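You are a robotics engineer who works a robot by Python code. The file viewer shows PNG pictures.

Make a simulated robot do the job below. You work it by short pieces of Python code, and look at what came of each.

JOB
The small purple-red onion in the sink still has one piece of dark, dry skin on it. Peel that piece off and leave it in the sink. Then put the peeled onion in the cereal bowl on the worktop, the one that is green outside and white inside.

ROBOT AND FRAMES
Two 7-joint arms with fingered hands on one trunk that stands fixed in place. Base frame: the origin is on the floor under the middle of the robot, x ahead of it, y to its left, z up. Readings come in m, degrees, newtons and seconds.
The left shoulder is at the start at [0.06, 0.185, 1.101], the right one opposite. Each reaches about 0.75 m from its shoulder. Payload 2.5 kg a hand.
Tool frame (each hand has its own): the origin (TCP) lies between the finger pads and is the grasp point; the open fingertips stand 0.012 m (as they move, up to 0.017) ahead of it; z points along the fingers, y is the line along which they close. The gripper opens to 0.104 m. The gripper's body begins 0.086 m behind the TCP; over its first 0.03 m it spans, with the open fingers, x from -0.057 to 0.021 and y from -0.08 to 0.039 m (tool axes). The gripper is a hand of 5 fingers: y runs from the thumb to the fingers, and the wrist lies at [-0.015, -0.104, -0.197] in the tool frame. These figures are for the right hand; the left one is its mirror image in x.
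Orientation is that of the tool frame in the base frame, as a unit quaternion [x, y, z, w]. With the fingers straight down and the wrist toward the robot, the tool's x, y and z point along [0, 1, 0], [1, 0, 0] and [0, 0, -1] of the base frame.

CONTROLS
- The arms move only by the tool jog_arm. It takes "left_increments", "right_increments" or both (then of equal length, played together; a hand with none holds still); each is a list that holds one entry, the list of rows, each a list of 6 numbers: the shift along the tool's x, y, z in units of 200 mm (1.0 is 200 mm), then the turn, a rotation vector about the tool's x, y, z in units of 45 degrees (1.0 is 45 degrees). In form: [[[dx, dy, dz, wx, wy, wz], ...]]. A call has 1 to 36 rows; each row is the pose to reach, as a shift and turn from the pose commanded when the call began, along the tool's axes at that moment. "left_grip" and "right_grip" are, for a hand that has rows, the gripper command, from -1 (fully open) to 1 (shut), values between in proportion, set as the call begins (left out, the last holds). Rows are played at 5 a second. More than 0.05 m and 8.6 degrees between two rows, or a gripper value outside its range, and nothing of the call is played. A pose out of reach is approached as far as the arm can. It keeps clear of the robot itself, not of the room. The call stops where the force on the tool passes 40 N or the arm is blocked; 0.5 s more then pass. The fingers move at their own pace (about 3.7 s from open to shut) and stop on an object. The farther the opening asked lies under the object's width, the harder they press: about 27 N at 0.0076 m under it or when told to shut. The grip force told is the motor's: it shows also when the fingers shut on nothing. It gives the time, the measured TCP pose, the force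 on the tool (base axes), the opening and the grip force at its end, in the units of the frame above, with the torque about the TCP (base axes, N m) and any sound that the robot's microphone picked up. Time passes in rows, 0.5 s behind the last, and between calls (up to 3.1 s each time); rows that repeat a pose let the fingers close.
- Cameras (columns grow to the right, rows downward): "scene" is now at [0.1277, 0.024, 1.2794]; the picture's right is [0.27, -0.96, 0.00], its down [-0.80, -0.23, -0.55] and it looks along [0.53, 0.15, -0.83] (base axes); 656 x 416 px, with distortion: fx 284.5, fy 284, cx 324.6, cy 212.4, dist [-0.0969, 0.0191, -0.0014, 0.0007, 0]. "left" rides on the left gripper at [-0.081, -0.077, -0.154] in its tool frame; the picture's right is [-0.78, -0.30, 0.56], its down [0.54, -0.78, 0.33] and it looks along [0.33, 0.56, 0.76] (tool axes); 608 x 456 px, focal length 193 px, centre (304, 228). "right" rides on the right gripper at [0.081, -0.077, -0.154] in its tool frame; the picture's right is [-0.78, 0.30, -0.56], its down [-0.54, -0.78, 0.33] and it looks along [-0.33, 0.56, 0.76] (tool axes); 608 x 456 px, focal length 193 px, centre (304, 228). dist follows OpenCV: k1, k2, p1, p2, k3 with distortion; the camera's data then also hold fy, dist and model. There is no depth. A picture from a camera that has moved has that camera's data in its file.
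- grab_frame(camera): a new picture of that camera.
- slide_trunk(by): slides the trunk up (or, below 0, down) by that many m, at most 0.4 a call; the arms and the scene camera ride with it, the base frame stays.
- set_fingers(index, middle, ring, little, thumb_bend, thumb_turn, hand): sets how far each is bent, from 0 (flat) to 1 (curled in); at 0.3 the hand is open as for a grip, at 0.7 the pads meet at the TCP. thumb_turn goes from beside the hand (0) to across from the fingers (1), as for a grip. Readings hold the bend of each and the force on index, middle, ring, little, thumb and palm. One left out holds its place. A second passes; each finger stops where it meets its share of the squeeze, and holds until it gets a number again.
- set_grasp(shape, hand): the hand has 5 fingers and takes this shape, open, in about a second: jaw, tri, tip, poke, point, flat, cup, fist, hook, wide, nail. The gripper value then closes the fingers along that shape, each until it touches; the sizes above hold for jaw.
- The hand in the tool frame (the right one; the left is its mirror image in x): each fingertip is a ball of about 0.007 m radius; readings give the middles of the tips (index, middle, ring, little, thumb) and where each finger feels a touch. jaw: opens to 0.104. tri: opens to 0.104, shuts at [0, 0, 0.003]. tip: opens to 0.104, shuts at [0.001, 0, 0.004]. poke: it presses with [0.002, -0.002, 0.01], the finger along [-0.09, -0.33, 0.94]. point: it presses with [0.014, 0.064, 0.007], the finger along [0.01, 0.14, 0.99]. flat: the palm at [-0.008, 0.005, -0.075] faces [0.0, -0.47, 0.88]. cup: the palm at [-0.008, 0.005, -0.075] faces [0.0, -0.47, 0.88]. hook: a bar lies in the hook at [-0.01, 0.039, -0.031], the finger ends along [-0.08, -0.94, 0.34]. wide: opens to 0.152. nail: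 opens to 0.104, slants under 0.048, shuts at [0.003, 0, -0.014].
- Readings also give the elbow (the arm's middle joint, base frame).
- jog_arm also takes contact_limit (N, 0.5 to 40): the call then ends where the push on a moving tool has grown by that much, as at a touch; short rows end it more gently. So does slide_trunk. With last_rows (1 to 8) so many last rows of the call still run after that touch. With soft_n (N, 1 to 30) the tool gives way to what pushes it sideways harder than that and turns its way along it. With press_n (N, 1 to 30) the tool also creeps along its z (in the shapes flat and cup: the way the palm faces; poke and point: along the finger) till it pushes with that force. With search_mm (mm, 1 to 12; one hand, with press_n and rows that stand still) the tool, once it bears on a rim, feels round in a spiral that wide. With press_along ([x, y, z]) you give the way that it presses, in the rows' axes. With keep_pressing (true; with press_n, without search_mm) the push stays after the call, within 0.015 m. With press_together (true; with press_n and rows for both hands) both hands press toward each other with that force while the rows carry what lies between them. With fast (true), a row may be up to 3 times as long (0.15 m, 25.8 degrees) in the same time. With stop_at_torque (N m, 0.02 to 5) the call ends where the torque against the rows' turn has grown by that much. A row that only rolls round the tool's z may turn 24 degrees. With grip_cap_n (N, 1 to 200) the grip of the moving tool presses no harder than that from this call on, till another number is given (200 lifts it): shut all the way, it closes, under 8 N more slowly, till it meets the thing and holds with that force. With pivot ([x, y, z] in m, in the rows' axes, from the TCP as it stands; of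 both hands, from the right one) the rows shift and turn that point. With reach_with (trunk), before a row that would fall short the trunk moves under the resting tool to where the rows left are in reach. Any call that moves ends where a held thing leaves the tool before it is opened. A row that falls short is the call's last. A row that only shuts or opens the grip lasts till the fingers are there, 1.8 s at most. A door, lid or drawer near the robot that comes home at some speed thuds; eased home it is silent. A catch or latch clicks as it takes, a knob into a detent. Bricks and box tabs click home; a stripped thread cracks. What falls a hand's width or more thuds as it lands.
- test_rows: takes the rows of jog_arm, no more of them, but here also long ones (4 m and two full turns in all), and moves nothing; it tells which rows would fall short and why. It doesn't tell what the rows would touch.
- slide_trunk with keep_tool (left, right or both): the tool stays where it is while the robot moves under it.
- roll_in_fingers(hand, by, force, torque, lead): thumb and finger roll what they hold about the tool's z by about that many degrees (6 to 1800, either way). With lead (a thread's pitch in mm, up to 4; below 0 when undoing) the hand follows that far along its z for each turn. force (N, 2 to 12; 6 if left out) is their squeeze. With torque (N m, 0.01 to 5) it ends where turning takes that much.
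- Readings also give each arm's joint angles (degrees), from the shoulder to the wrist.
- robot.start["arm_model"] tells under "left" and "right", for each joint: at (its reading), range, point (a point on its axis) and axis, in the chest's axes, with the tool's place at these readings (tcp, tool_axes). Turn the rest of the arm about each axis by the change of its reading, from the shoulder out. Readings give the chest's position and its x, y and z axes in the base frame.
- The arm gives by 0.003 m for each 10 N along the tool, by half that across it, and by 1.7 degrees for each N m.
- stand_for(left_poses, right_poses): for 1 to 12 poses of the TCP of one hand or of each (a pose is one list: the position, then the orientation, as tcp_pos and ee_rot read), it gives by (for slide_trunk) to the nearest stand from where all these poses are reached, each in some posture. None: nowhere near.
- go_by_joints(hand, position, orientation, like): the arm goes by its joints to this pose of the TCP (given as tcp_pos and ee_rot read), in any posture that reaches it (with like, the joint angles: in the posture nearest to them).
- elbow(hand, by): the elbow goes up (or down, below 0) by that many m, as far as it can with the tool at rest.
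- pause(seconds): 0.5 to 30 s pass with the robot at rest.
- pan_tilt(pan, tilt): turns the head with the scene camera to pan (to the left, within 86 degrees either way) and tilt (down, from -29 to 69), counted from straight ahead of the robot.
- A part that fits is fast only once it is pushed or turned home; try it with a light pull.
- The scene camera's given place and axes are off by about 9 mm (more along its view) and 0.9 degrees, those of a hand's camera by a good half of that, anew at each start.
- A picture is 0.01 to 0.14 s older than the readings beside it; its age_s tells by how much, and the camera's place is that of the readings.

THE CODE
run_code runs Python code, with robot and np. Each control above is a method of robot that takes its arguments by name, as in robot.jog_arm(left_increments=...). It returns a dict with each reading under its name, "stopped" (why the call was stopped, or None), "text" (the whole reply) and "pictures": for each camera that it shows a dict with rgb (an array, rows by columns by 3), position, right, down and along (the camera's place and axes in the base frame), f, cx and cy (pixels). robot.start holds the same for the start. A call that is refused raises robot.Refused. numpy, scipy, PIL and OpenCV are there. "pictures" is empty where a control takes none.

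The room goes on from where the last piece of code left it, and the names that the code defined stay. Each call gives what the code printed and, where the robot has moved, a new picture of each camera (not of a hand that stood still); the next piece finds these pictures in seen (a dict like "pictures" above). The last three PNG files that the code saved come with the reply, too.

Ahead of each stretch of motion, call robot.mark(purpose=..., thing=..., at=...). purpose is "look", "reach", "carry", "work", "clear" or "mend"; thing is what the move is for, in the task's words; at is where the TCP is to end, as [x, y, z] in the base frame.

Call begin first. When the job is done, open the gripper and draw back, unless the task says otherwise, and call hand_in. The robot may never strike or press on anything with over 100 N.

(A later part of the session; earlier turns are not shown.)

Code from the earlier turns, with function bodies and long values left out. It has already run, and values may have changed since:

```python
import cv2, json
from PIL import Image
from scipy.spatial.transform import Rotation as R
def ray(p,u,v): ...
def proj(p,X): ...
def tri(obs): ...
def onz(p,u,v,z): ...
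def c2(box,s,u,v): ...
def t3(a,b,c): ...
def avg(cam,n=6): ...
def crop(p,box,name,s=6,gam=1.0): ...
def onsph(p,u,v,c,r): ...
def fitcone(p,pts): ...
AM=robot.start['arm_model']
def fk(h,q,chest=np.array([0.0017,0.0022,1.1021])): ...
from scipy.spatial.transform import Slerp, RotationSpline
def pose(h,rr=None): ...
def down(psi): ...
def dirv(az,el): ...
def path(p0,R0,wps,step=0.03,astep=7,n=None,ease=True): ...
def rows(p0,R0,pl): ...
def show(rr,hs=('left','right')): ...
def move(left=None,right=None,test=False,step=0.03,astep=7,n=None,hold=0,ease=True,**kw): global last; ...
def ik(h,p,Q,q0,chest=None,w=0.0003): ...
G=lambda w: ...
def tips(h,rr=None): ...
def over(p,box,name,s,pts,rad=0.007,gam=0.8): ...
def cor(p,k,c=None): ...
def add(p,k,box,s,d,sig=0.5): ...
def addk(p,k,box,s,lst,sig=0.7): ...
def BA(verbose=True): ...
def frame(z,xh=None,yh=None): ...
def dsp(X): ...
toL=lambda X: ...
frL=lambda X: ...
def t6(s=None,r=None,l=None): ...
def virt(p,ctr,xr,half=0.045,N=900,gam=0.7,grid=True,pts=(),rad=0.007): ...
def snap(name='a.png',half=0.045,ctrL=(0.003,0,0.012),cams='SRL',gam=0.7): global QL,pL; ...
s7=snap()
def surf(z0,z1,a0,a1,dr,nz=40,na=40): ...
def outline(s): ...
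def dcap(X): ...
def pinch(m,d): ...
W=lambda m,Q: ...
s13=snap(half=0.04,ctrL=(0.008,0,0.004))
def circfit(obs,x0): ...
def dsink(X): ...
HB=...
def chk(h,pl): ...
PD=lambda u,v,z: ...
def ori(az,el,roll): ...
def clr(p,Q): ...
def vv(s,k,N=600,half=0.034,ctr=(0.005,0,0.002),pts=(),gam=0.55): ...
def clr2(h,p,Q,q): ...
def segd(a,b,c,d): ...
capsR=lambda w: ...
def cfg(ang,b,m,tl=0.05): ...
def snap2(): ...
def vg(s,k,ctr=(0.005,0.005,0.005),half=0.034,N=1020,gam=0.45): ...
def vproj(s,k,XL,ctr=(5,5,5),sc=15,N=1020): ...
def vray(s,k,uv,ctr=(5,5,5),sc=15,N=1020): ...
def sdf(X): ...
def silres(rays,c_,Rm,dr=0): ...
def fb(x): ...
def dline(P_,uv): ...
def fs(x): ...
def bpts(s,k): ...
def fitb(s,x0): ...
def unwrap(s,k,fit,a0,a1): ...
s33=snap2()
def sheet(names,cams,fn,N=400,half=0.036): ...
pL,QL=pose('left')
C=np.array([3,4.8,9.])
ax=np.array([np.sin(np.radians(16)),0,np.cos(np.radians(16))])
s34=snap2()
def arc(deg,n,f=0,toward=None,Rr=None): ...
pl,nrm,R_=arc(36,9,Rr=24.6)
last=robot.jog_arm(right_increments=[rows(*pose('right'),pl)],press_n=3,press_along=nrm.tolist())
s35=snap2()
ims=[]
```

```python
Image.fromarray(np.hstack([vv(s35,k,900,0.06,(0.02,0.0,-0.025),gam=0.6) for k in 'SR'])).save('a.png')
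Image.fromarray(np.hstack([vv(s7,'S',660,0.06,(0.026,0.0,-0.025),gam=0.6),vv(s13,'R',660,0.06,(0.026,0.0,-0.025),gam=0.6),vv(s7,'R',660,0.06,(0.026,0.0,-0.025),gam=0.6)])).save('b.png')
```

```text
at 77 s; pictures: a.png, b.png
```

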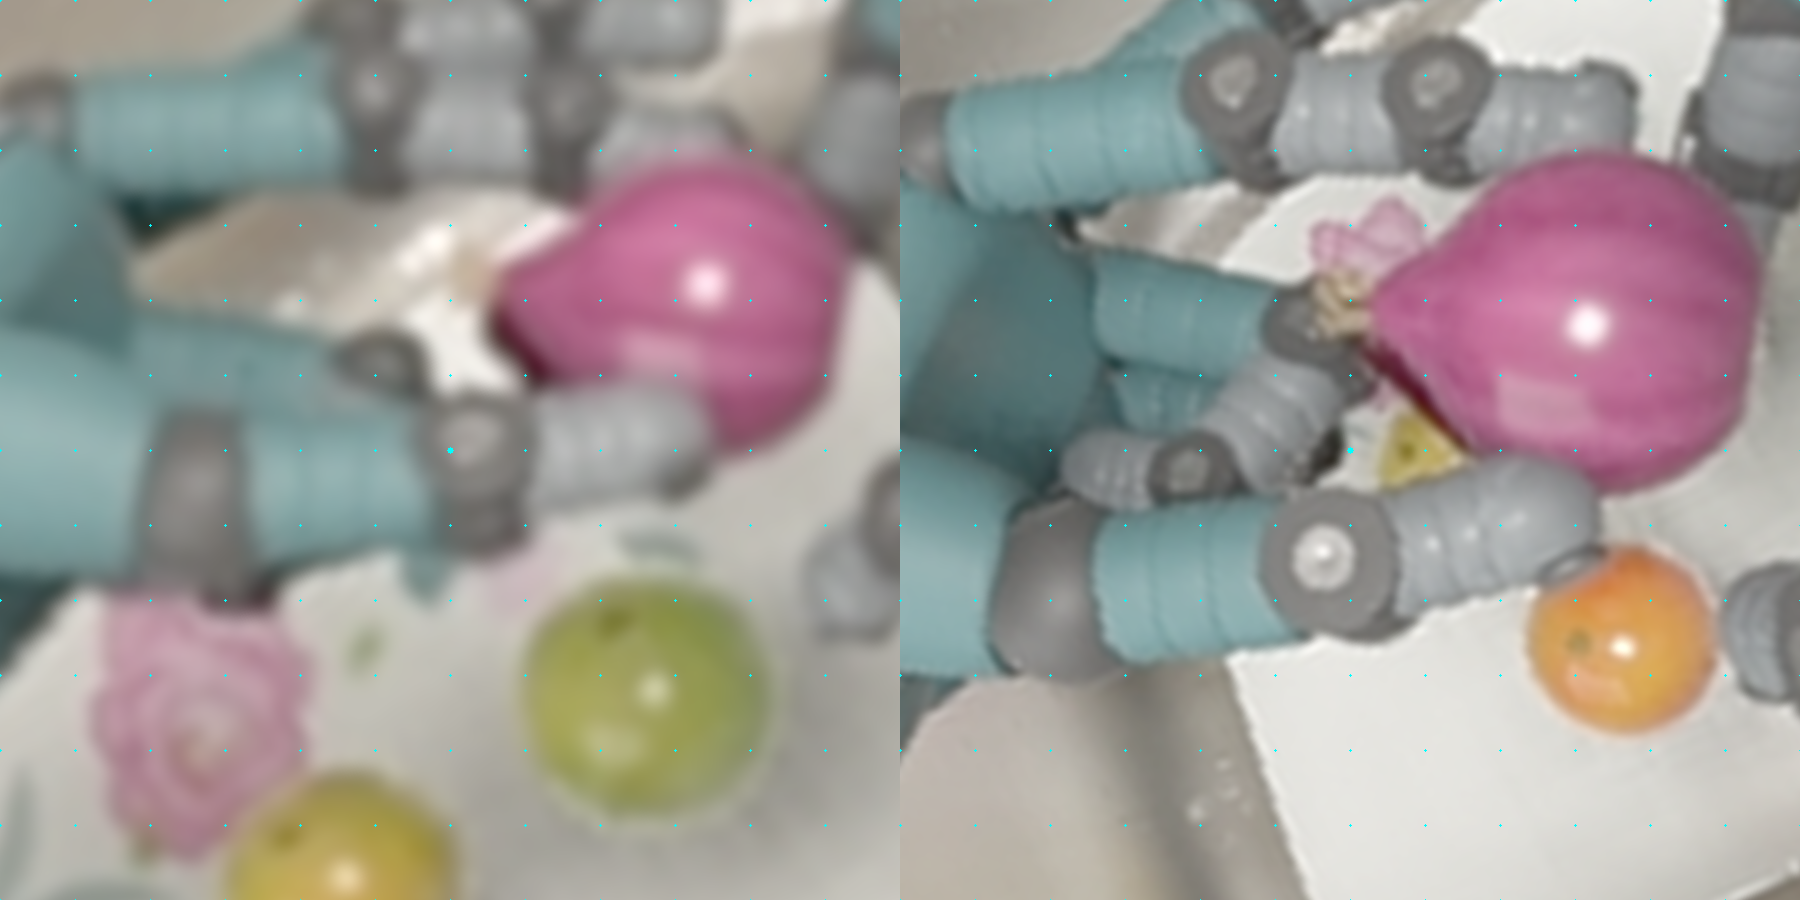

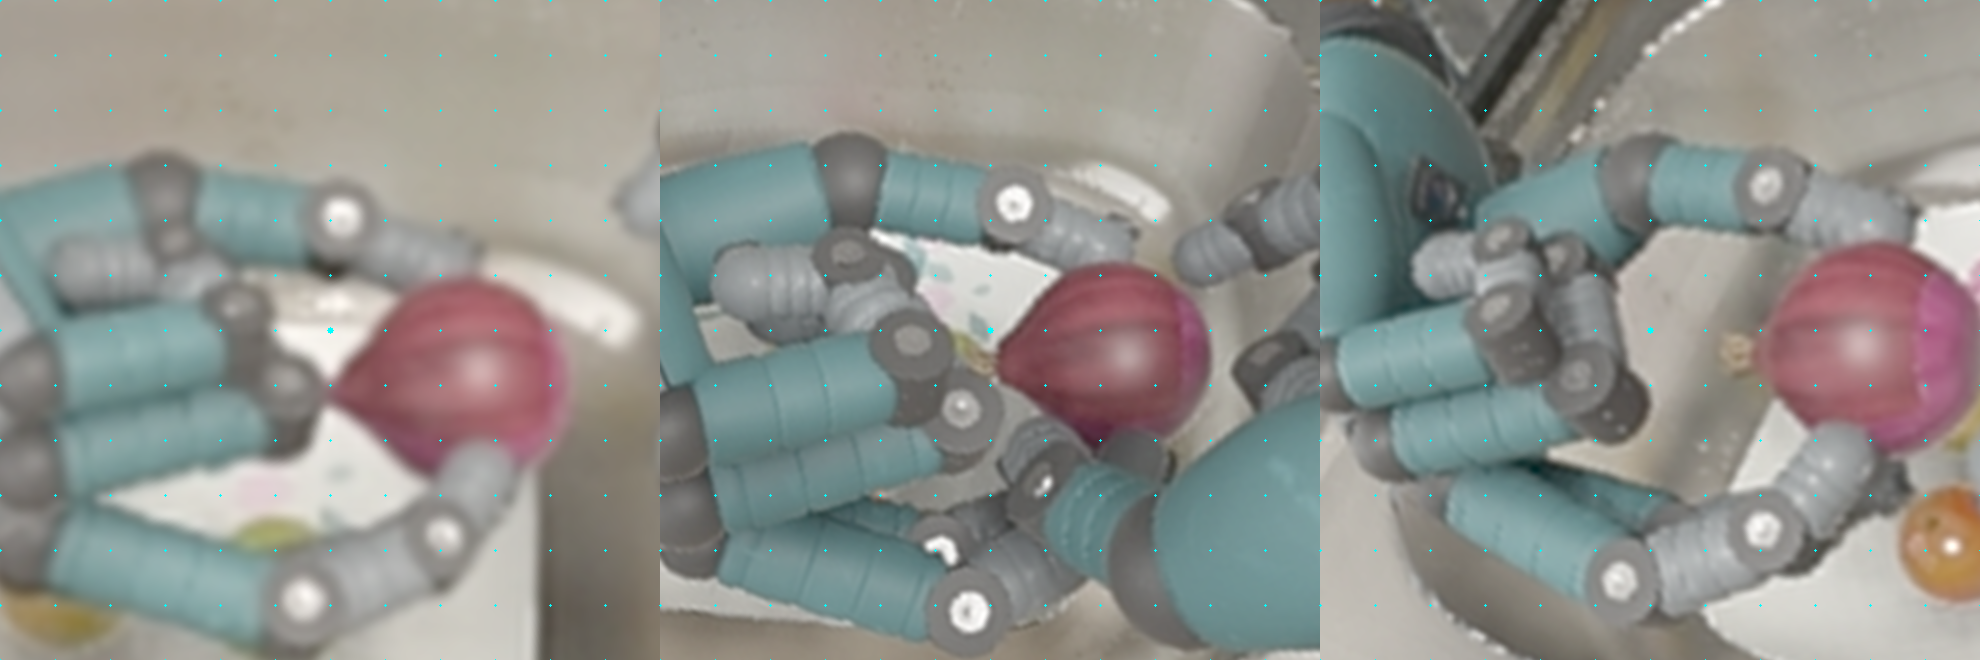

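```python
fit=fitb(s35,[0,5.5,7,0,0]); print(fit[0].round(1),np.degrees(fit[1].as_rotvec()).round(0))
C=np.array([0.5,5.4,7.5])
def orbit(deg,n,f=0):
    p,Q=pose('right'); t0=toL(tips('right')[f])*1000; d=t0-C
    out=[(p+QL.apply(R.from_euler('y',-a,degrees=True).apply(d)-d)/1000,Q) for a in np.linspace(0,deg,n+1)[1:]]
    nr=-R.from_euler('y',-deg*0.35,degrees=True).apply(d); nr/=np.linalg.norm(nr)
    return out,Q.inv().apply(QL.apply(nr))
pl,nrm=orbit(32,8); chk('right',pl[3::4])
robot.mark(purpose='work',thing='piece of dry skin on the onion',at=pl[-1][0].tolist())
last=robot.jog_arm(right_increments=[rows(*pose('right'),pl)],press_n=2.2,press_along=nrm.tolist()); show(last)
s36=snap2()
```

```text
[-0.1  6.7  9.8] [-3. -1.  0.]
[0.363 0.3   0.891] [  74.   -4.  -92.   80. -119.   30.  -91.] 0.0 el [ 0.317 -0.145  1.03 ] sink 0.016 4 tap 0.134 g [-0.81  0.12  0.58]
[0.365 0.296 0.895] [  75.   -3.  -92.   81. -118.   30.  -91.] 0.0 el [ 0.318 -0.149  1.032] sink 0.02 4 tap 0.136 g [-0.81  0.12  0.58]
t 79.3 stopped None {}
left {'tcp_pos': [0.3567, 0.3239, 0.9123], 'ee_rot': [0.448, 0.681, -0.398, 0.421], 'contact_force': [-1.3, 0.0, 1.0], 'torque': [-0.03, -0.06, 0.02], 'grip_width': 0.033, 'grasp_force': 5.4, 'shape': 'fingers', 'bend': [0.5, 0.22, 1.0, 1.0, 0.68, 1.0], 'finger forces': [4.5, 0.0, 0.0, 0.0, 5.3, 0.1], 'fingertips': [[-0.0034, 0.0292, 0.0073], [0.0106, 0.0722, 0.0002], [0.0249, -0.0046, -0.0661], [0.0369, -0.0048, -0.0703], [-0.0015, -0.0184, 0.005]], 'touch': [[-0.0031, 0.0252, 0.0084], None, None, None, [-0.0013, -0.0126, 0.0088]], 'joint angles': [132.3, 125.4, -133.9, 105.6, 128.9, -50.9, 13.2], 'elbow': [-0.0377, 0.4154, 0.9911]}
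right {'tcp_pos': [0.3653, 0.2954, 0.8965], 'ee_rot': [0.485, 0.746, 0.191, -0.415], 'contact_force': [0.7, 0.3, -2.7], 'torque': [-0.05, 0.05, -0.01], 'grip_width': 0.0329, 'grasp_force': 0.7, 'shape': 'fingers', 'bend': [0.59, 1.0, 1.0, 1.0, 0.56, 1.0], 'finger forces': [2.4, 0.1, 0.1, 0.1, 0.0, 0.0], 'fingertips': [[0.0003, 0.0196, 0.0041], [-0.0074, -0.0019, -0.0598], [-0.0259, -0.0045, -0.0654], [-0.0367, -0.0052, -0.0708], [-0.0018, -0.0269, 0.0028]], 'touch': [[0.0044, 0.0177, 0.0054], None, None, None, None], 'joint angles': [75.2, -2.9, -91.8, 82.2, -118.9, 30.2, -90.8], 'elbow': [0.32, -0.15, 1.0319]}
right tips in L [[  8.4  21.4  27.1]
 [  7.6 -23.8  38.4]]
touch [array([ 7.2, 18.8, 23.4])]
at 79 s; pictures: scene, right, a.png
```

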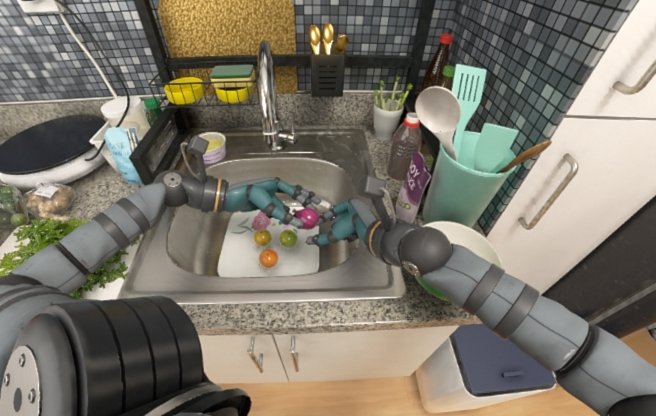

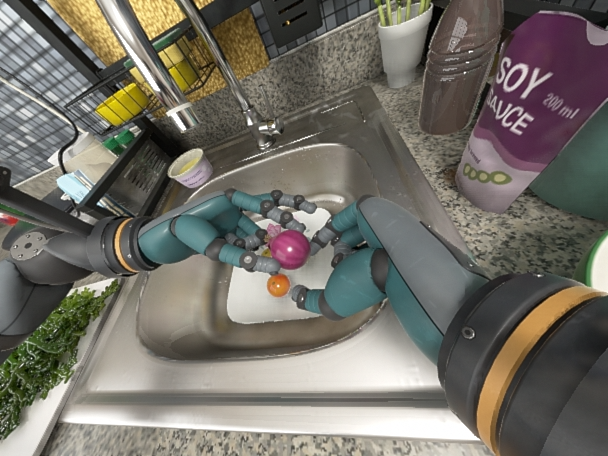

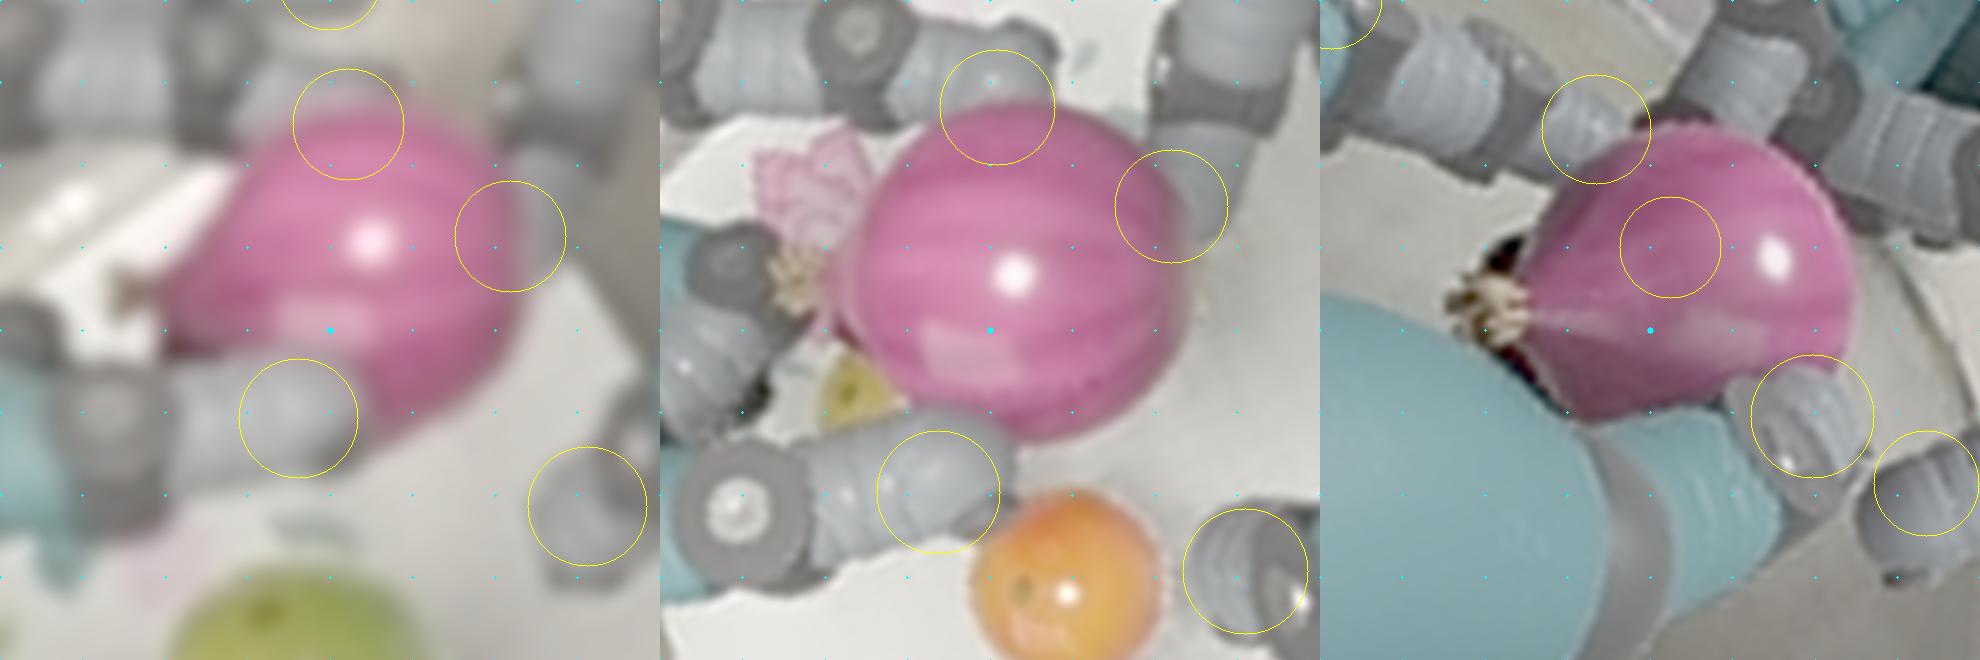

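```python
fit=fitb(s36,[0,6,9,0,-0.4]); print(fit[0].round(1),np.degrees(fit[1].as_rotvec()).round(0))
C=np.array([-1,5.6,8.5])
pl,nrm=orbit(40,9); chk('right',pl[4::4])
robot.mark(purpose='work',thing='piece of dry skin on the onion',at=pl[-1][0].tolist())
last=robot.jog_arm(right_increments=[rows(*pose('right'),pl)],press_n=2.4,press_along=nrm.tolist()); show(last)
s37=snap2()
fit=fitb(s37,[0,6,9,0,-0.9]); print(fit[0].round(1),np.degrees(fit[1].as_rotvec()).round(0))
```

```text
[-1.7  6.4  9.8] [ -1. -18.   0.]
[0.368 0.291 0.903] [  76.   -2.  -92.   82. -116.   30.  -93.] 0.0 el [ 0.321 -0.154  1.038] sink 0.028 4 tap 0.136 g [-0.8   0.12  0.58]
[0.369 0.29  0.909] [  77.   -2.  -91.   82. -115.   31.  -93.] 0.0 el [ 0.322 -0.155  1.042] sink 0.034 4 tap 0.135 g [-0.8   0.12  0.58]
t 81.4 stopped None {}
left {'tcp_pos': [0.3566, 0.3237, 0.9119], 'ee_rot': [0.448, 0.681, -0.398, 0.421], 'contact_force': [-2.0, 0.8, 1.1], 'torque': [-0.07, -0.04, 0.0], 'grip_width': 0.0322, 'grasp_force': 4.7, 'shape': 'fingers', 'bend': [0.5, 0.22, 1.0, 1.0, 0.68, 1.0], 'finger forces': [4.5, 0.0, 0.0, 0.0, 5.8, 0.0], 'fingertips': [[-0.0034, 0.0292, 0.0073], [0.0106, 0.0722, 0.0002], [0.0249, -0.0046, -0.0661], [0.0369, -0.0048, -0.0703], [-0.0015, -0.0184, 0.005]], 'touch': [[-0.0044, 0.0247, 0.009], None, None, None, [-0.0022, -0.0126, 0.0071]], 'joint angles': [132.3, 125.5, -133.9, 105.6, 128.8, -50.9, 13.1], 'elbow': [-0.0377, 0.4154, 0.9911]}
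right {'tcp_pos': [0.3695, 0.2899, 0.9077], 'ee_rot': [0.487, 0.744, 0.192, -0.416], 'contact_force': [1.1, -2.5, -2.4], 'torque': [-0.06, 0.02, -0.04], 'grip_width': 0.0332, 'grasp_force': 1.0, 'shape': 'fingers', 'bend': [0.59, 1.0, 1.0, 1.0, 0.56, 1.0], 'finger forces': [2.8, 0.1, 0.0, 0.0, 0.0, 0.1], 'fingertips': [[0.0003, 0.0208, 0.0034], [-0.0074, -0.0019, -0.0598], [-0.0259, -0.0045, -0.0654], [-0.0367, -0.0052, -0.0708], [-0.0018, -0.0269, 0.0028]], 'touch': [[0.0026, 0.0183, 0.008], None, None, None, None], 'joint angles': [76.9, -1.6, -91.0, 83.4, -116.5, 31.0, -91.7], 'elbow': [0.3196, -0.1576, 1.0363]}
right tips in L [[ -5.5  23.4  29.3]
 [ -5.7 -23.1  40.2]]
touch [array([-2.9, 20. , 25.4])]
[-2.5  6.8 11.3] [  4. -53.   0.]
at 81 s; pictures: scene, right, a.png
```

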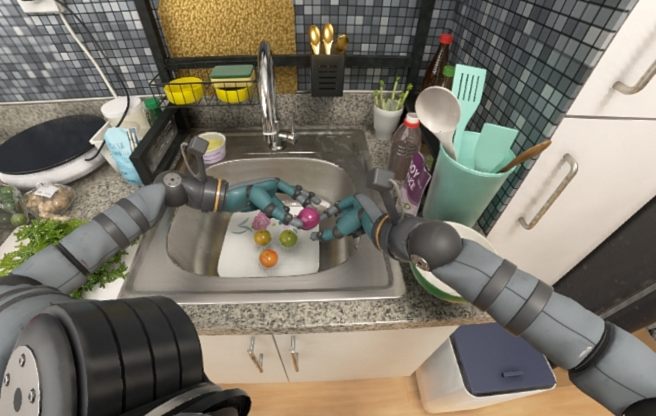

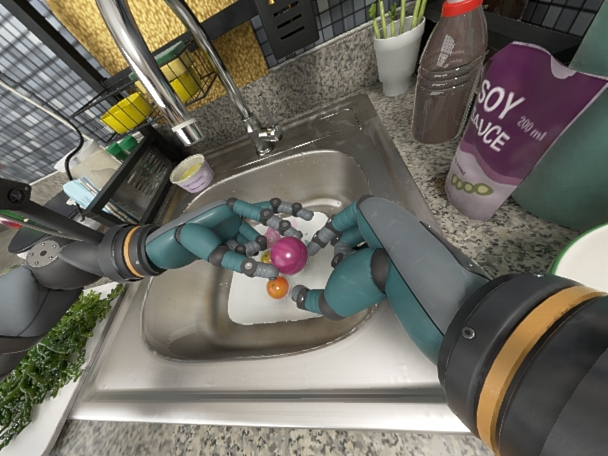

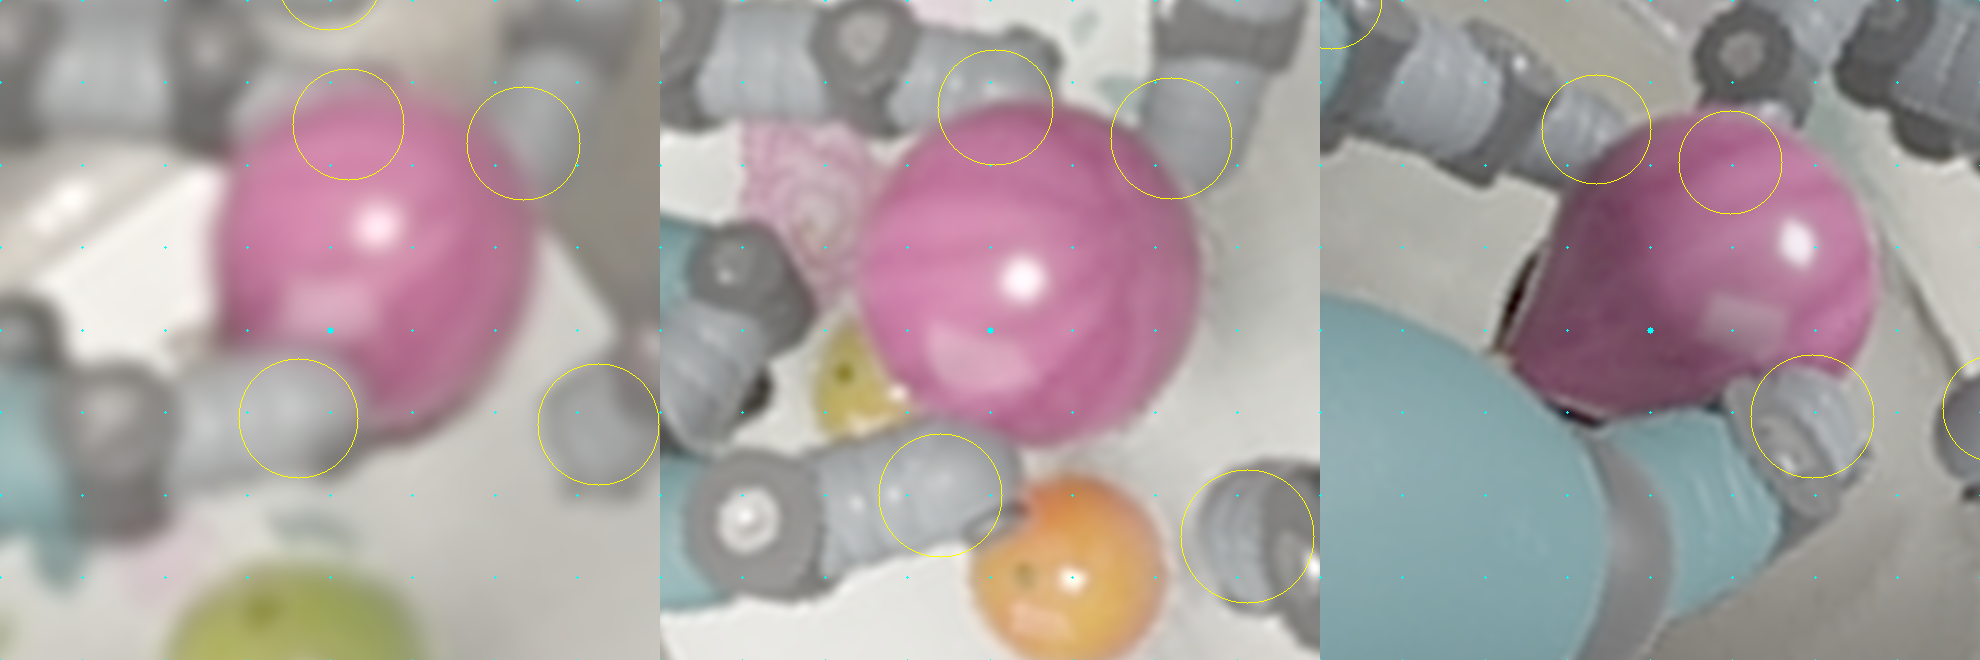

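```python
def enh(im,k=1.8):
    f=im.astype(float); b=cv2.GaussianBlur(f,(0,0),25); return np.clip(b+(f-b)*k,0,255).astype(np.uint8)
for k,fn in zip('SRL','abc'):
    Image.fromarray(np.hstack([enh(vv(s,k,900,0.034,(0.005,0.005,0.005),gam=0.5)) for s in (s36,s37)])).save(fn+'.png')
```

```text
at 81 s; pictures: a.png, b.png, c.png
```

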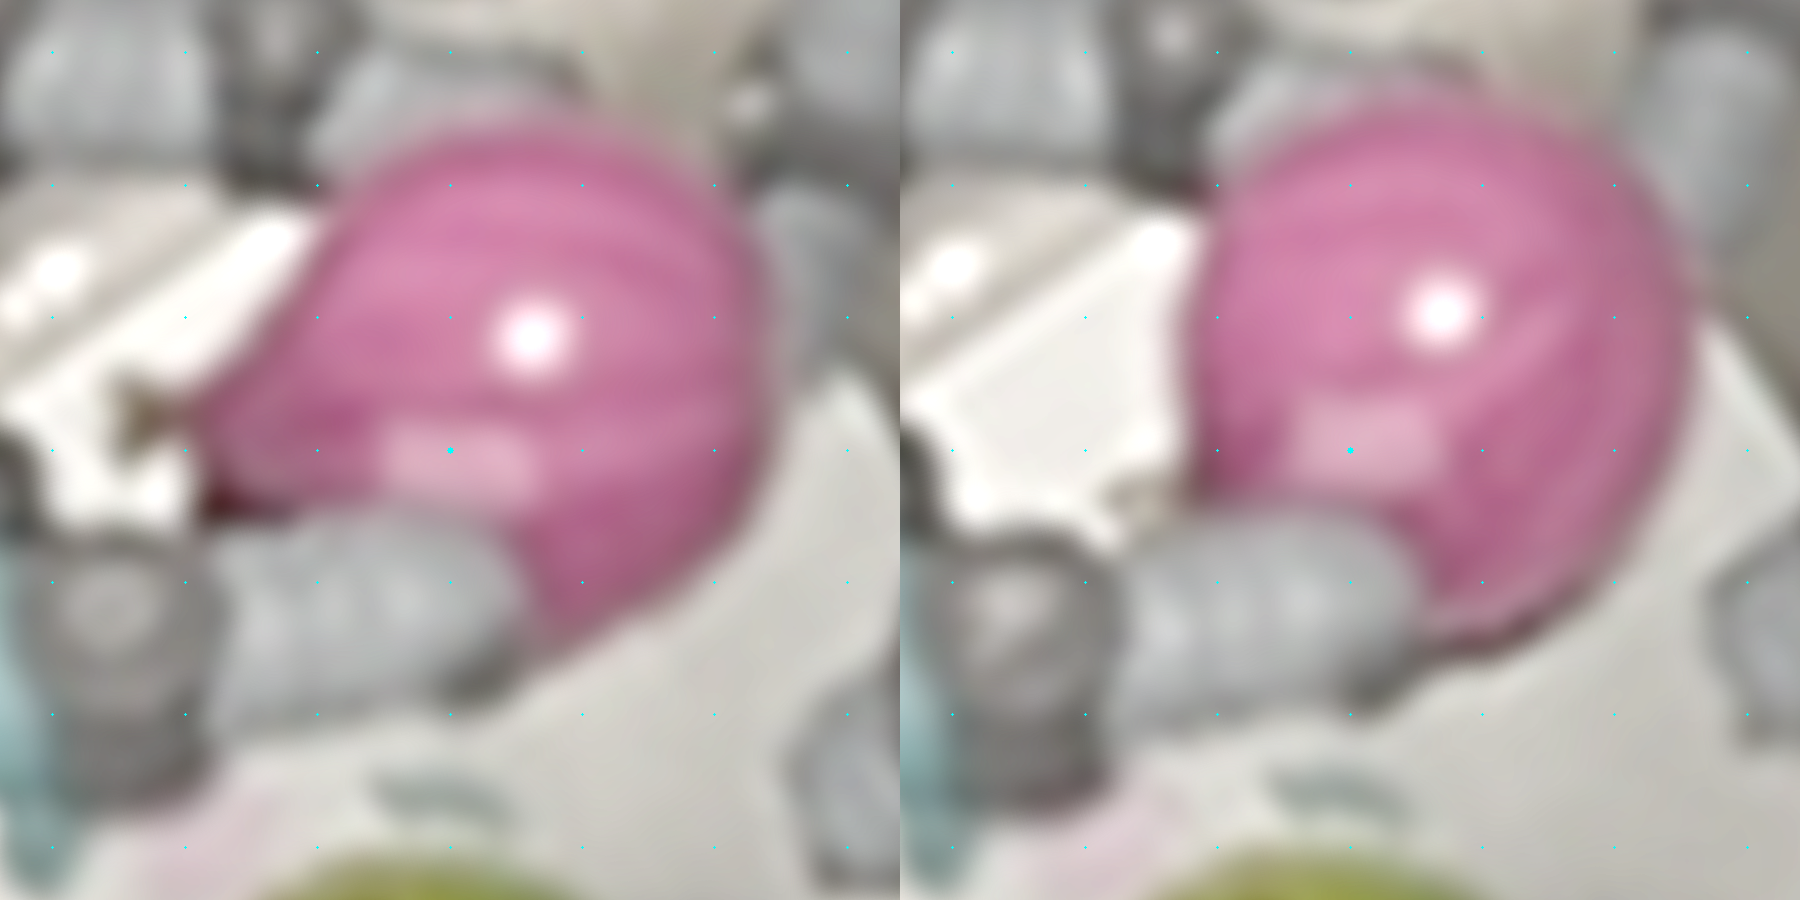

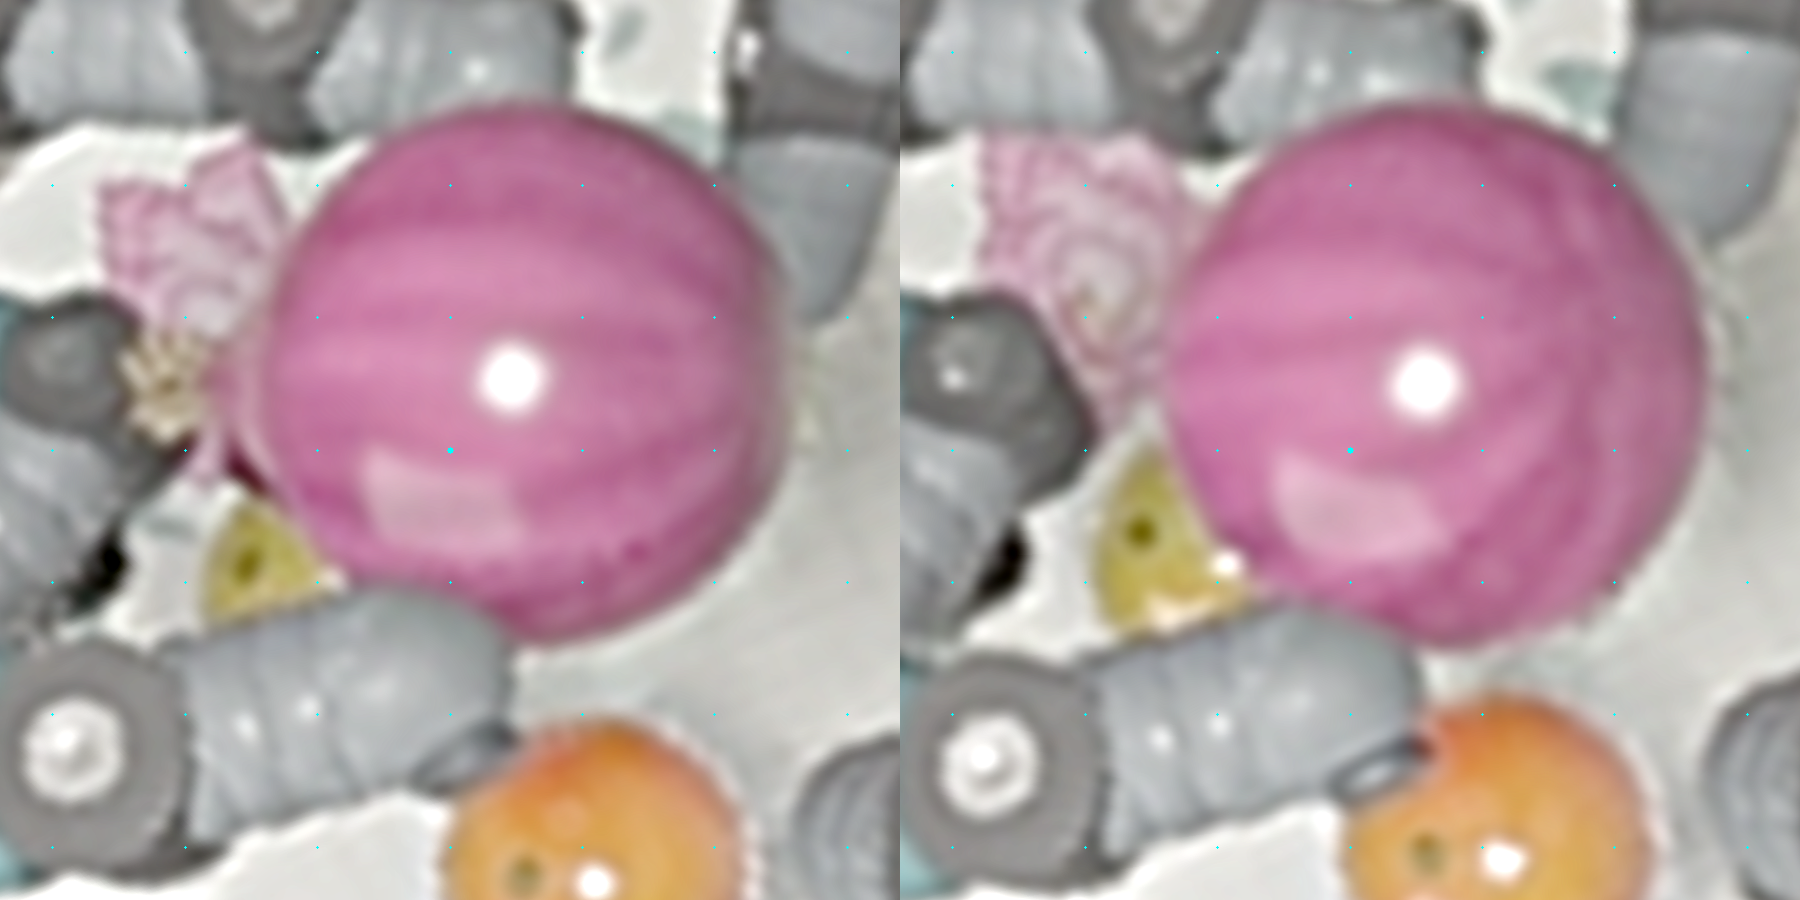

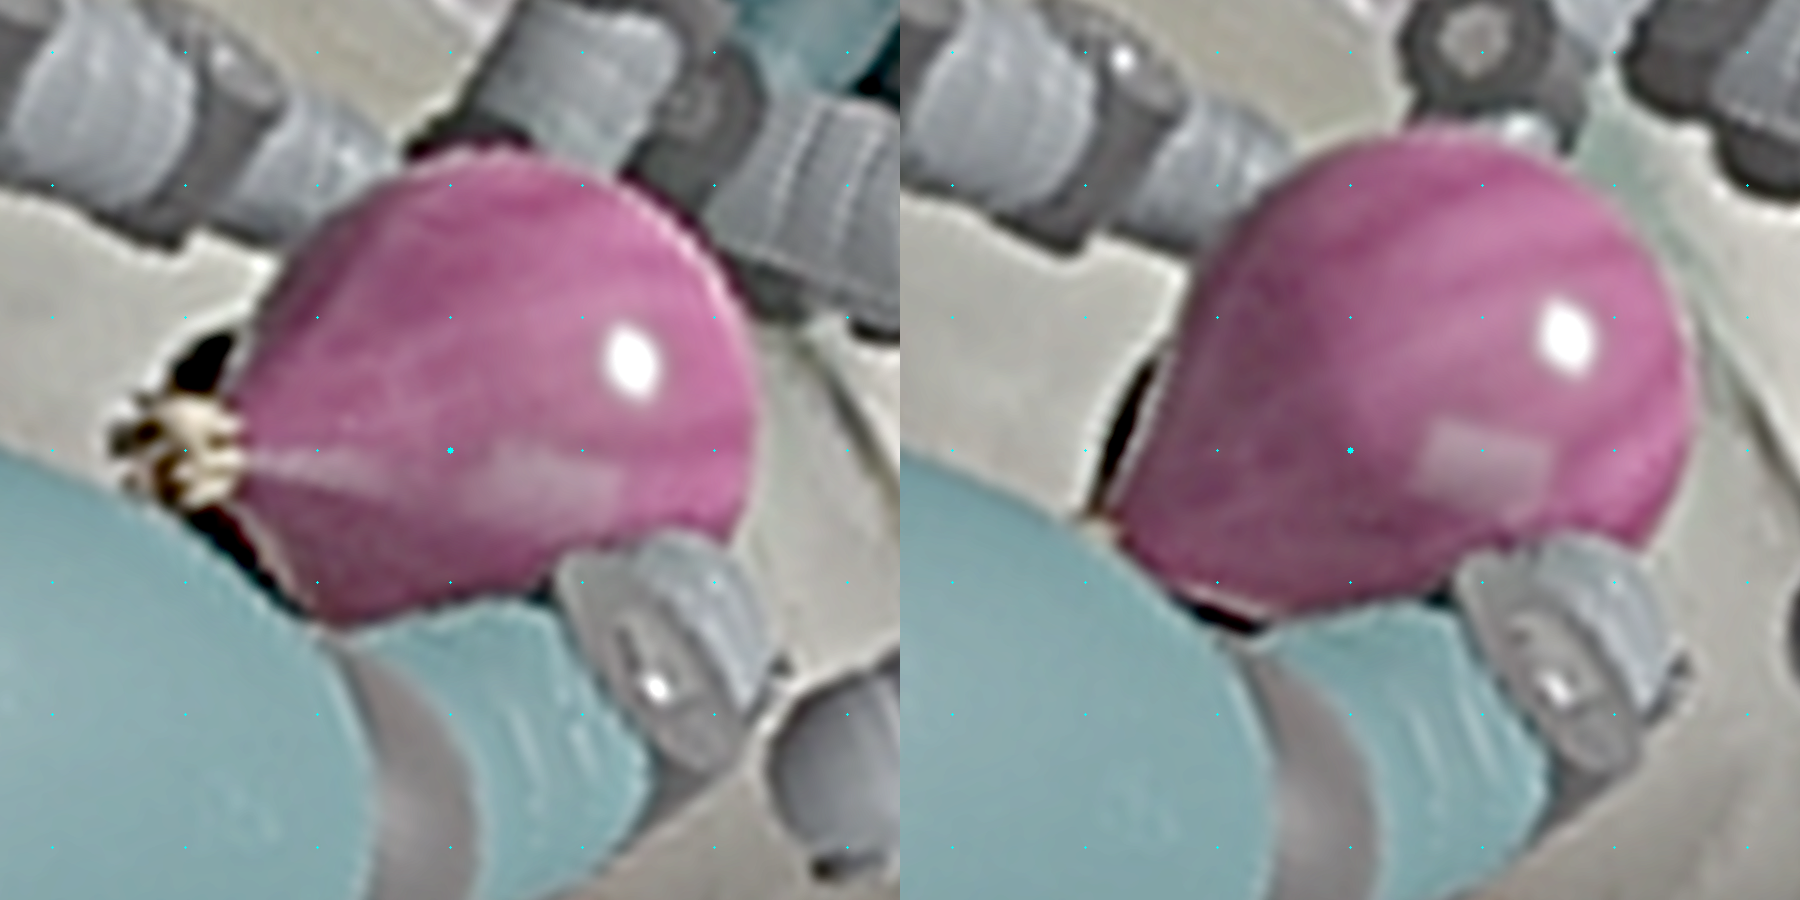

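```python
print(np.array(AM['left']['range']),np.array(AM['right']['range'])); print(HB)
q0=np.array(last['left_joint angles'])
for pz in ((0.345,0.31,0.94),(0.345,0.31,0.99)):
  for az in (-20,-38,-55):
    for el in (-10,10,25):
        q=q0.copy(); out=[]
        for ro in (-110,-135,-160,-180):
            Q=ori(az,el,ro); q,e=ik('left',np.array(pz),Q,q)
            if ro<=-160: out.append((ro,q.round(0).tolist(),round(e,2),round(clr2('left',np.array(pz),Q,q),3),Q.inv().apply([0,0,-1]).round(2).tolist()))
        print(pz[2],az,el,out)
```

```text
[[ -66.  170.]
 [ -23.  147.]
 [-147.  147.]
 [   2.  144.]
 [-164.  164.]
 [-115.  115.]
 [-172.  172.]] [[ -66.  170.]
 [ -23.  147.]
 [-147.  147.]
 [   2.  144.]
 [-164.  164.]
 [-115.  115.]
 [-172.  172.]]
[[-0.081 -0.077 -0.16   0.028]
 [ 0.015 -0.104 -0.197  0.04 ]
 [ 0.015 -0.06  -0.14   0.035]
 [ 0.04  -0.02  -0.11   0.02 ]
 [ 0.04   0.02  -0.08   0.02 ]
 [ 0.     0.04  -0.065  0.02 ]
 [ 0.     0.045 -0.03   0.018]
 [ 0.    -0.04  -0.06   0.016]
 [ 0.     0.     0.005  0.021]]
0.94 -20 -10 [(-160, [113.0, 139.0, -139.0, 128.0, 154.0, -19.0, 58.0], np.float64(0.0), np.float64(0.012), [0.34, 0.84, -0.42]), (-180, [110.0, 138.0, -140.0, 131.0, 163.0, -15.0, 68.0], np.float64(0.0), np.float64(0.004), [0.0, 0.89, -0.46])]
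0.94 -20 10 [(-160, [129.0, 147.0, -147.0, 117.0, 163.0, -36.0, 41.0], np.float64(0.21), np.float64(-0.044), [0.34, 0.63, -0.7]), (-180, [126.0, 147.0, -147.0, 120.0, 164.0, -34.0, 60.0], np.float64(0.23), np.float64(-0.041), [0.0, 0.68, -0.73])]
0.94 -20 25 [(-160, [137.0, 147.0, -147.0, 108.0, 164.0, -48.0, 40.0], np.float64(0.56), np.float64(-0.095), [0.31, 0.42, -0.85]), (-180, [135.0, 147.0, -147.0, 110.0, 164.0, -47.0, 61.0], np.float64(0.59), np.float64(-0.093), [0.0, 0.47, -0.88])]
0.94 -38 -10 [(-160, [117.0, 129.0, -137.0, 113.0, 155.0, -43.0, 59.0], np.float64(0.0), np.float64(0.032), [0.34, 0.84, -0.42]), (-180, [111.0, 128.0, -135.0, 116.0, 162.0, -40.0, 73.0], np.float64(0.0), np.float64(0.015), [0.0, 0.89, -0.46])]
0.94 -38 10 [(-160, [144.0, 147.0, -147.0, 102.0, 149.0, -60.0, 57.0], np.float64(0.04), np.float64(-0.021), [0.34, 0.63, -0.7]), (-180, [140.0, 147.0, -147.0, 105.0, 151.0, -58.0, 75.0], np.float64(0.05), np.float64(-0.021), [0.0, 0.68, -0.73])]
0.94 -38 25 [(-160, [148.0, 147.0, -147.0, 96.0, 154.0, -68.0, 54.0], np.float64(0.41), np.float64(-0.031), [0.31, 0.42, -0.85]), (-180, [144.0, 147.0, -147.0, 99.0, 156.0, -66.0, 72.0], np.float64(0.41), np.float64(-0.026), [0.0, 0.47, -0.88])]
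0.94 -55 -10 [(-160, [131.0, 120.0, -144.0, 97.0, 154.0, -65.0, 60.0], np.float64(0.0), np.float64(0.046), [0.34, 0.84, -0.42]), (-180, [123.0, 119.0, -140.0, 101.0, 158.0, -62.0, 77.0], np.float64(0.0), np.float64(0.032), [0.0, 0.89, -0.46])]
0.94 -55 10 [(-160, [161.0, 146.0, -147.0, 86.0, 139.0, -85.0, 67.0], np.float64(0.0), np.float64(-0.033), [0.34, 0.63, -0.7]), (-180, [157.0, 146.0, -147.0, 90.0, 141.0, -82.0, 86.0], np.float64(0.0), np.float64(-0.029), [0.0, 0.68, -0.73])]
0.94 -55 25 [(-160, [164.0, 147.0, -147.0, 81.0, 145.0, -90.0, 65.0], np.float64(0.33), np.float64(-0.038), [0.31, 0.42, -0.85]), (-180, [160.0, 147.0, -147.0, 85.0, 147.0, -88.0, 84.0], np.float64(0.33), np.float64(-0.042), [0.0, 0.47, -0.88])]
0.99 -20 -10 [(-160, [104.0, 137.0, -125.0, 135.0, 154.0, -16.0, 68.0], np.float64(0.0), np.float64(0.049), [0.34, 0.84, -0.42]), (-180, [100.0, 136.0, -125.0, 138.0, 163.0, -13.0, 78.0], np.float64(0.0), np.float64(0.05), [0.0, 0.89, -0.46])]
0.99 -20 10 [(-160, [129.0, 147.0, -144.0, 124.0, 164.0, -30.0, 44.0], np.float64(0.05), np.float64(0.006), [0.34, 0.63, -0.7]), (-180, [127.0, 147.0, -144.0, 127.0, 164.0, -28.0, 64.0], np.float64(0.09), np.float64(0.009), [0.0, 0.68, -0.73])]
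0.99 -20 25 [(-160, [140.0, 147.0, -147.0, 113.0, 164.0, -43.0, 43.0], np.float64(0.37), np.float64(-0.045), [0.31, 0.42, -0.85]), (-180, [138.0, 147.0, -147.0, 116.0, 164.0, -42.0, 63.0], np.float64(0.41), np.float64(-0.043), [0.0, 0.47, -0.88])]
0.99 -38 -10 [(-160, [111.0, 129.0, -124.0, 119.0, 154.0, -42.0, 69.0], np.float64(0.0), np.float64(0.06), [0.34, 0.84, -0.42]), (-180, [104.0, 129.0, -121.0, 122.0, 160.0, -39.0, 83.0], np.float64(0.0), np.float64(0.055), [0.0, 0.89, -0.46])]
0.99 -38 10 [(-160, [133.0, 137.0, -144.0, 110.0, 164.0, -51.0, 51.0], np.float64(0.0), np.float64(0.015), [0.34, 0.63, -0.7]), (-180, [130.0, 138.0, -143.0, 113.0, 164.0, -50.0, 71.0], np.float64(0.0), np.float64(0.013), [0.0, 0.68, -0.73])]
0.99 -38 25 [(-160, [147.0, 147.0, -147.0, 104.0, 159.0, -61.0, 54.0], np.float64(0.17), np.float64(-0.015), [0.31, 0.42, -0.85]), (-180, [143.0, 147.0, -147.0, 107.0, 162.0, -59.0, 72.0], np.float64(0.17), np.float64(-0.011), [0.0, 0.47, -0.88])]
0.99 -55 -10 [(-160, [121.0, 118.0, -129.0, 103.0, 157.0, -64.0, 66.0], np.float64(0.0), np.float64(0.051), [0.34, 0.84, -0.42]), (-180, [113.0, 119.0, -125.0, 106.0, 160.0, -62.0, 84.0], np.float64(0.0), np.float64(0.059), [0.0, 0.89, -0.46])]
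0.99 -55 10 [(-160, [151.0, 135.0, -147.0, 95.0, 152.0, -74.0, 66.0], np.float64(0.0), np.float64(0.01), [0.34, 0.63, -0.7]), (-180, [144.0, 133.0, -147.0, 99.0, 157.0, -71.0, 82.0], np.float64(0.0), np.float64(0.022), [0.0, 0.68, -0.73])]
0.99 -55 25 [(-160, [162.0, 147.0, -147.0, 90.0, 150.0, -82.0, 68.0], np.float64(0.13), np.float64(-0.035), [0.31, 0.42, -0.85]), (-180, [158.0, 147.0, -147.0, 94.0, 152.0, -80.0, 87.0], np.float64(0.11), np.float64(-0.031), [0.0, 0.47, -0.88])]
at 81 s; pictures: none, as the robot has not moved
```

```python
pL1=np.array([0.315,0.335,0.975]); QL1=ori(-48,-17,-172)
def QRn(QL_,b,rot=0):   # approach against the direction (cos b,0,sin b) of L, palm down
    z=-np.array([np.cos(np.radians(b)),0,np.sin(np.radians(b))]); return QL_*frame(z,yh=np.array([0,-1.,0]))*R.from_euler('z',rot,degrees=True)
QR1=QRn(QL1,35); pR1=pL1+QL1.apply([-0.0025,0.0056,0.011])-QR1.apply([0,0,0.062])
def dbowl(X):
    r=np.hypot(X[0]-0.459,X[1]-0.0726); return np.hypot(max(r-0.076,0),max(X[2]-0.926,0))
def chk2(h,pl):
    q=np.array(last[h+'_joint angles']); m=np.array([1 if h=='left' else -1,1,1])
    for p,Q in pl:
        q,e=ik(h,p,Q,q); pts=fk(h,q)[2]; B=p+Q.apply(HB[:,:3]*m); rr=HB[:,3]
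        B=np.vstack([B]+[pts[3]+(pts[5]-pts[3])*t for t in (0,.33,.66)]); rr=np.r_[rr,.055,.045,.04]
        ds=[dsink(b)-r_ for b,r_ in zip(B,rr)]; dp=[dsp(b)-r_-0.015 for b,r_ in zip(B,rr)]; db=[dbowl(b)-r_ for b,r_ in zip(B,rr)]
        print(p.round(3),q.round(0),round(e,2),'el',pts[3].round(3),'sink %.3f(%d) tap %.3f bowl %.3f(%d)'%(min(ds),np.argmin(ds),min(dp),min(db),np.argmin(db)))
pr,Qr=pose('right'); pL,QL=pose('left')
sl=lambda A,B,t:Slerp([0,1],R.concatenate([A,B]))(t)
n=18
PR=path(pr,Qr,[(pr+QL.apply([-0.012,0.006,0.022]),Qr)],n=2,ease=False); PR+=path(*PR[-1],[((PR[-1][0]+pR1)/2+[0,-0.005,0.02],sl(Qr,QR1,0.45)),(pR1,QR1)],n=n-2)
PL=[(pL,QL)]+path(pL,QL,[(pL1,QL1)],n=n-1)
print(pR1, QR1.apply([0,0,1]), np.degrees((Qr.inv()*QR1).magnitude()),np.degrees((QL.inv()*QL1).magnitude()))
chk2('left',PL[2::3]); chk2('right',[(pr,Qr)]+PR[2::3])
for (a,A),(b,B) in list(zip(PL,PR))[::2]:
    T=A.inv().apply(b+B.apply(np.array(last['right_fingertips'])[[0,4]])-a)*1000; print(T.round(0).tolist(),np.linalg.norm(T-[-2.5,5.6,11],axis=1).round(0))
print(robot.test_rows(left_increments=[rows(pL,QL,PL)],right_increments=[rows(pr,Qr,PR)])['text'])
camS=cor(s37['S'],'S')['position']; print(QL1.inv().apply(camS-pL1)/np.linalg.norm(camS-pL1), QL1.inv().apply([0,0,-1]))
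```

```text
[0.3062 0.2684 0.9791] [ 0.3013  0.9497 -0.0855] 110.82059297356804 83.16718510350508
[0.353 0.325 0.917] [ 130.  125. -133.  105.  131.  -52.   19.] 0.0 el [-0.04   0.415  1.   ] sink 0.078(9) tap 0.052 bowl 0.172(8)
[0.346 0.327 0.928] [ 126.  124. -130.  105.  135.  -54.   31.] 0.0 el [-0.045  0.417  1.01 ] sink 0.085(1) tap 0.059 bowl 0.176(8)
[0.337 0.329 0.941] [ 121.  124. -126.  105.  139.  -56.   45.] 0.0 el [-0.053  0.418  1.022] sink 0.086(1) tap 0.070 bowl 0.182(8)
[0.329 0.331 0.954] [ 115.  125. -123.  106.  144.  -58.   59.] 0.0 el [-0.063  0.416  1.033] sink 0.072(4) tap 0.085 bowl 0.190(8)
[0.321 0.333 0.966] [ 110.  126. -119.  108.  149.  -60.   71.] 0.0 el [-0.073  0.414  1.044] sink 0.057(4) tap 0.094 bowl 0.197(8)
[0.315 0.335 0.975] [ 106.  127. -117.  109.  152.  -61.   81.] 0.0 el [-0.081  0.411  1.052] sink 0.053(4) tap 0.094 bowl 0.203(8)
[0.37  0.29  0.908] [  77.   -2.  -91.   82. -116.   31.  -92.] 0.0 el [ 0.321 -0.155  1.04 ] sink 0.033(4) tap 0.136 bowl 0.028(3)
[0.379 0.267 0.917] [  77.    3.  -91.   88. -120.   30.  -92.] 0.0 el [ 0.323 -0.181  1.042] sink 0.045(4) tap 0.150 bowl 0.014(3)
[0.364 0.265 0.943] [  68.    6.  -83.  100. -149.   34.  -89.] 0.0 el [ 0.31  -0.195  1.001] sink 0.066(8) tap 0.141 bowl 0.039(3)
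[0.346 0.263 0.964] [  43.    4.  -67.  108. -164.   34. -121.] 0.0 el [ 0.249 -0.184  0.909] sink -0.013(9) tap 0.142 bowl 0.061(3)
[0.33  0.264 0.973] [  29.    3.  -64.  107. -164.   16. -154.] 0.0 el [ 0.2   -0.18   0.871] sink -0.051(9) tap 0.144 bowl 0.067(2)
[0.316 0.266 0.978] [  32.    5.  -69.  101. -164.   -7. -170.] 0.0 el [ 0.207 -0.19   0.875] sink -0.047(9) tap 0.146 bowl 0.064(1)
[0.306 0.268 0.979] [  42.    6.  -77.   92. -164.  -25. -172.] 0.19 el [ 0.244 -0.194  0.904] sink -0.018(9) tap 0.148 bowl 0.051(1)
[[-11.0, 26.0, 40.0], [-12.0, -20.0, 51.0]] [37. 49.]
[[-20.0, 27.0, 53.0], [-11.0, -18.0, 66.0]] [50. 60.]
[[-29.0, 15.0, 53.0], [-5.0, -23.0, 68.0]] [50. 64.]
[[-33.0, -1.0, 56.0], [5.0, -26.0, 70.0]] [54. 67.]
[[-27.0, -17.0, 59.0], [20.0, -22.0, 70.0]] [58. 69.]
[[-10.0, -26.0, 61.0], [34.0, -10.0, 67.0]] [60. 69.]
[[9.0, -29.0, 60.0], [43.0, 4.0, 62.0]] [61. 68.]
[[27.0, -26.0, 55.0], [47.0, 17.0, 55.0]] [62. 67.]
[[41.0, -19.0, 48.0], [46.0, 28.0, 49.0]] [62. 66.]
right hand would fall short: row 17, 18 (row 17: joint 5, 7 at its end (1 is at the shoulder); short by 0.005 m and 6.0 degrees; another posture of the arm reaches the last pose; with reach_with the robot looks for a place from which the rows are in reach)
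left fingertips at the last pose, as now bent (base frame): [[0.332, 0.327, 0.95], [0.33, 0.314, 0.906], [0.258, 0.37, 0.953], [0.245, 0.367, 0.951], [0.313, 0.335, 0.993]]
right fingertips at the last pose, as now bent (base frame): [[0.3, 0.275, 0.999], [0.295, 0.209, 0.985], [0.311, 0.198, 0.99], [0.319, 0.19, 0.994], [0.316, 0.265, 0.955]]
[ 0.6021 -0.6612  0.4474] [ 0.1331  0.9313 -0.3391]
at 81 s; pictures: scene
```

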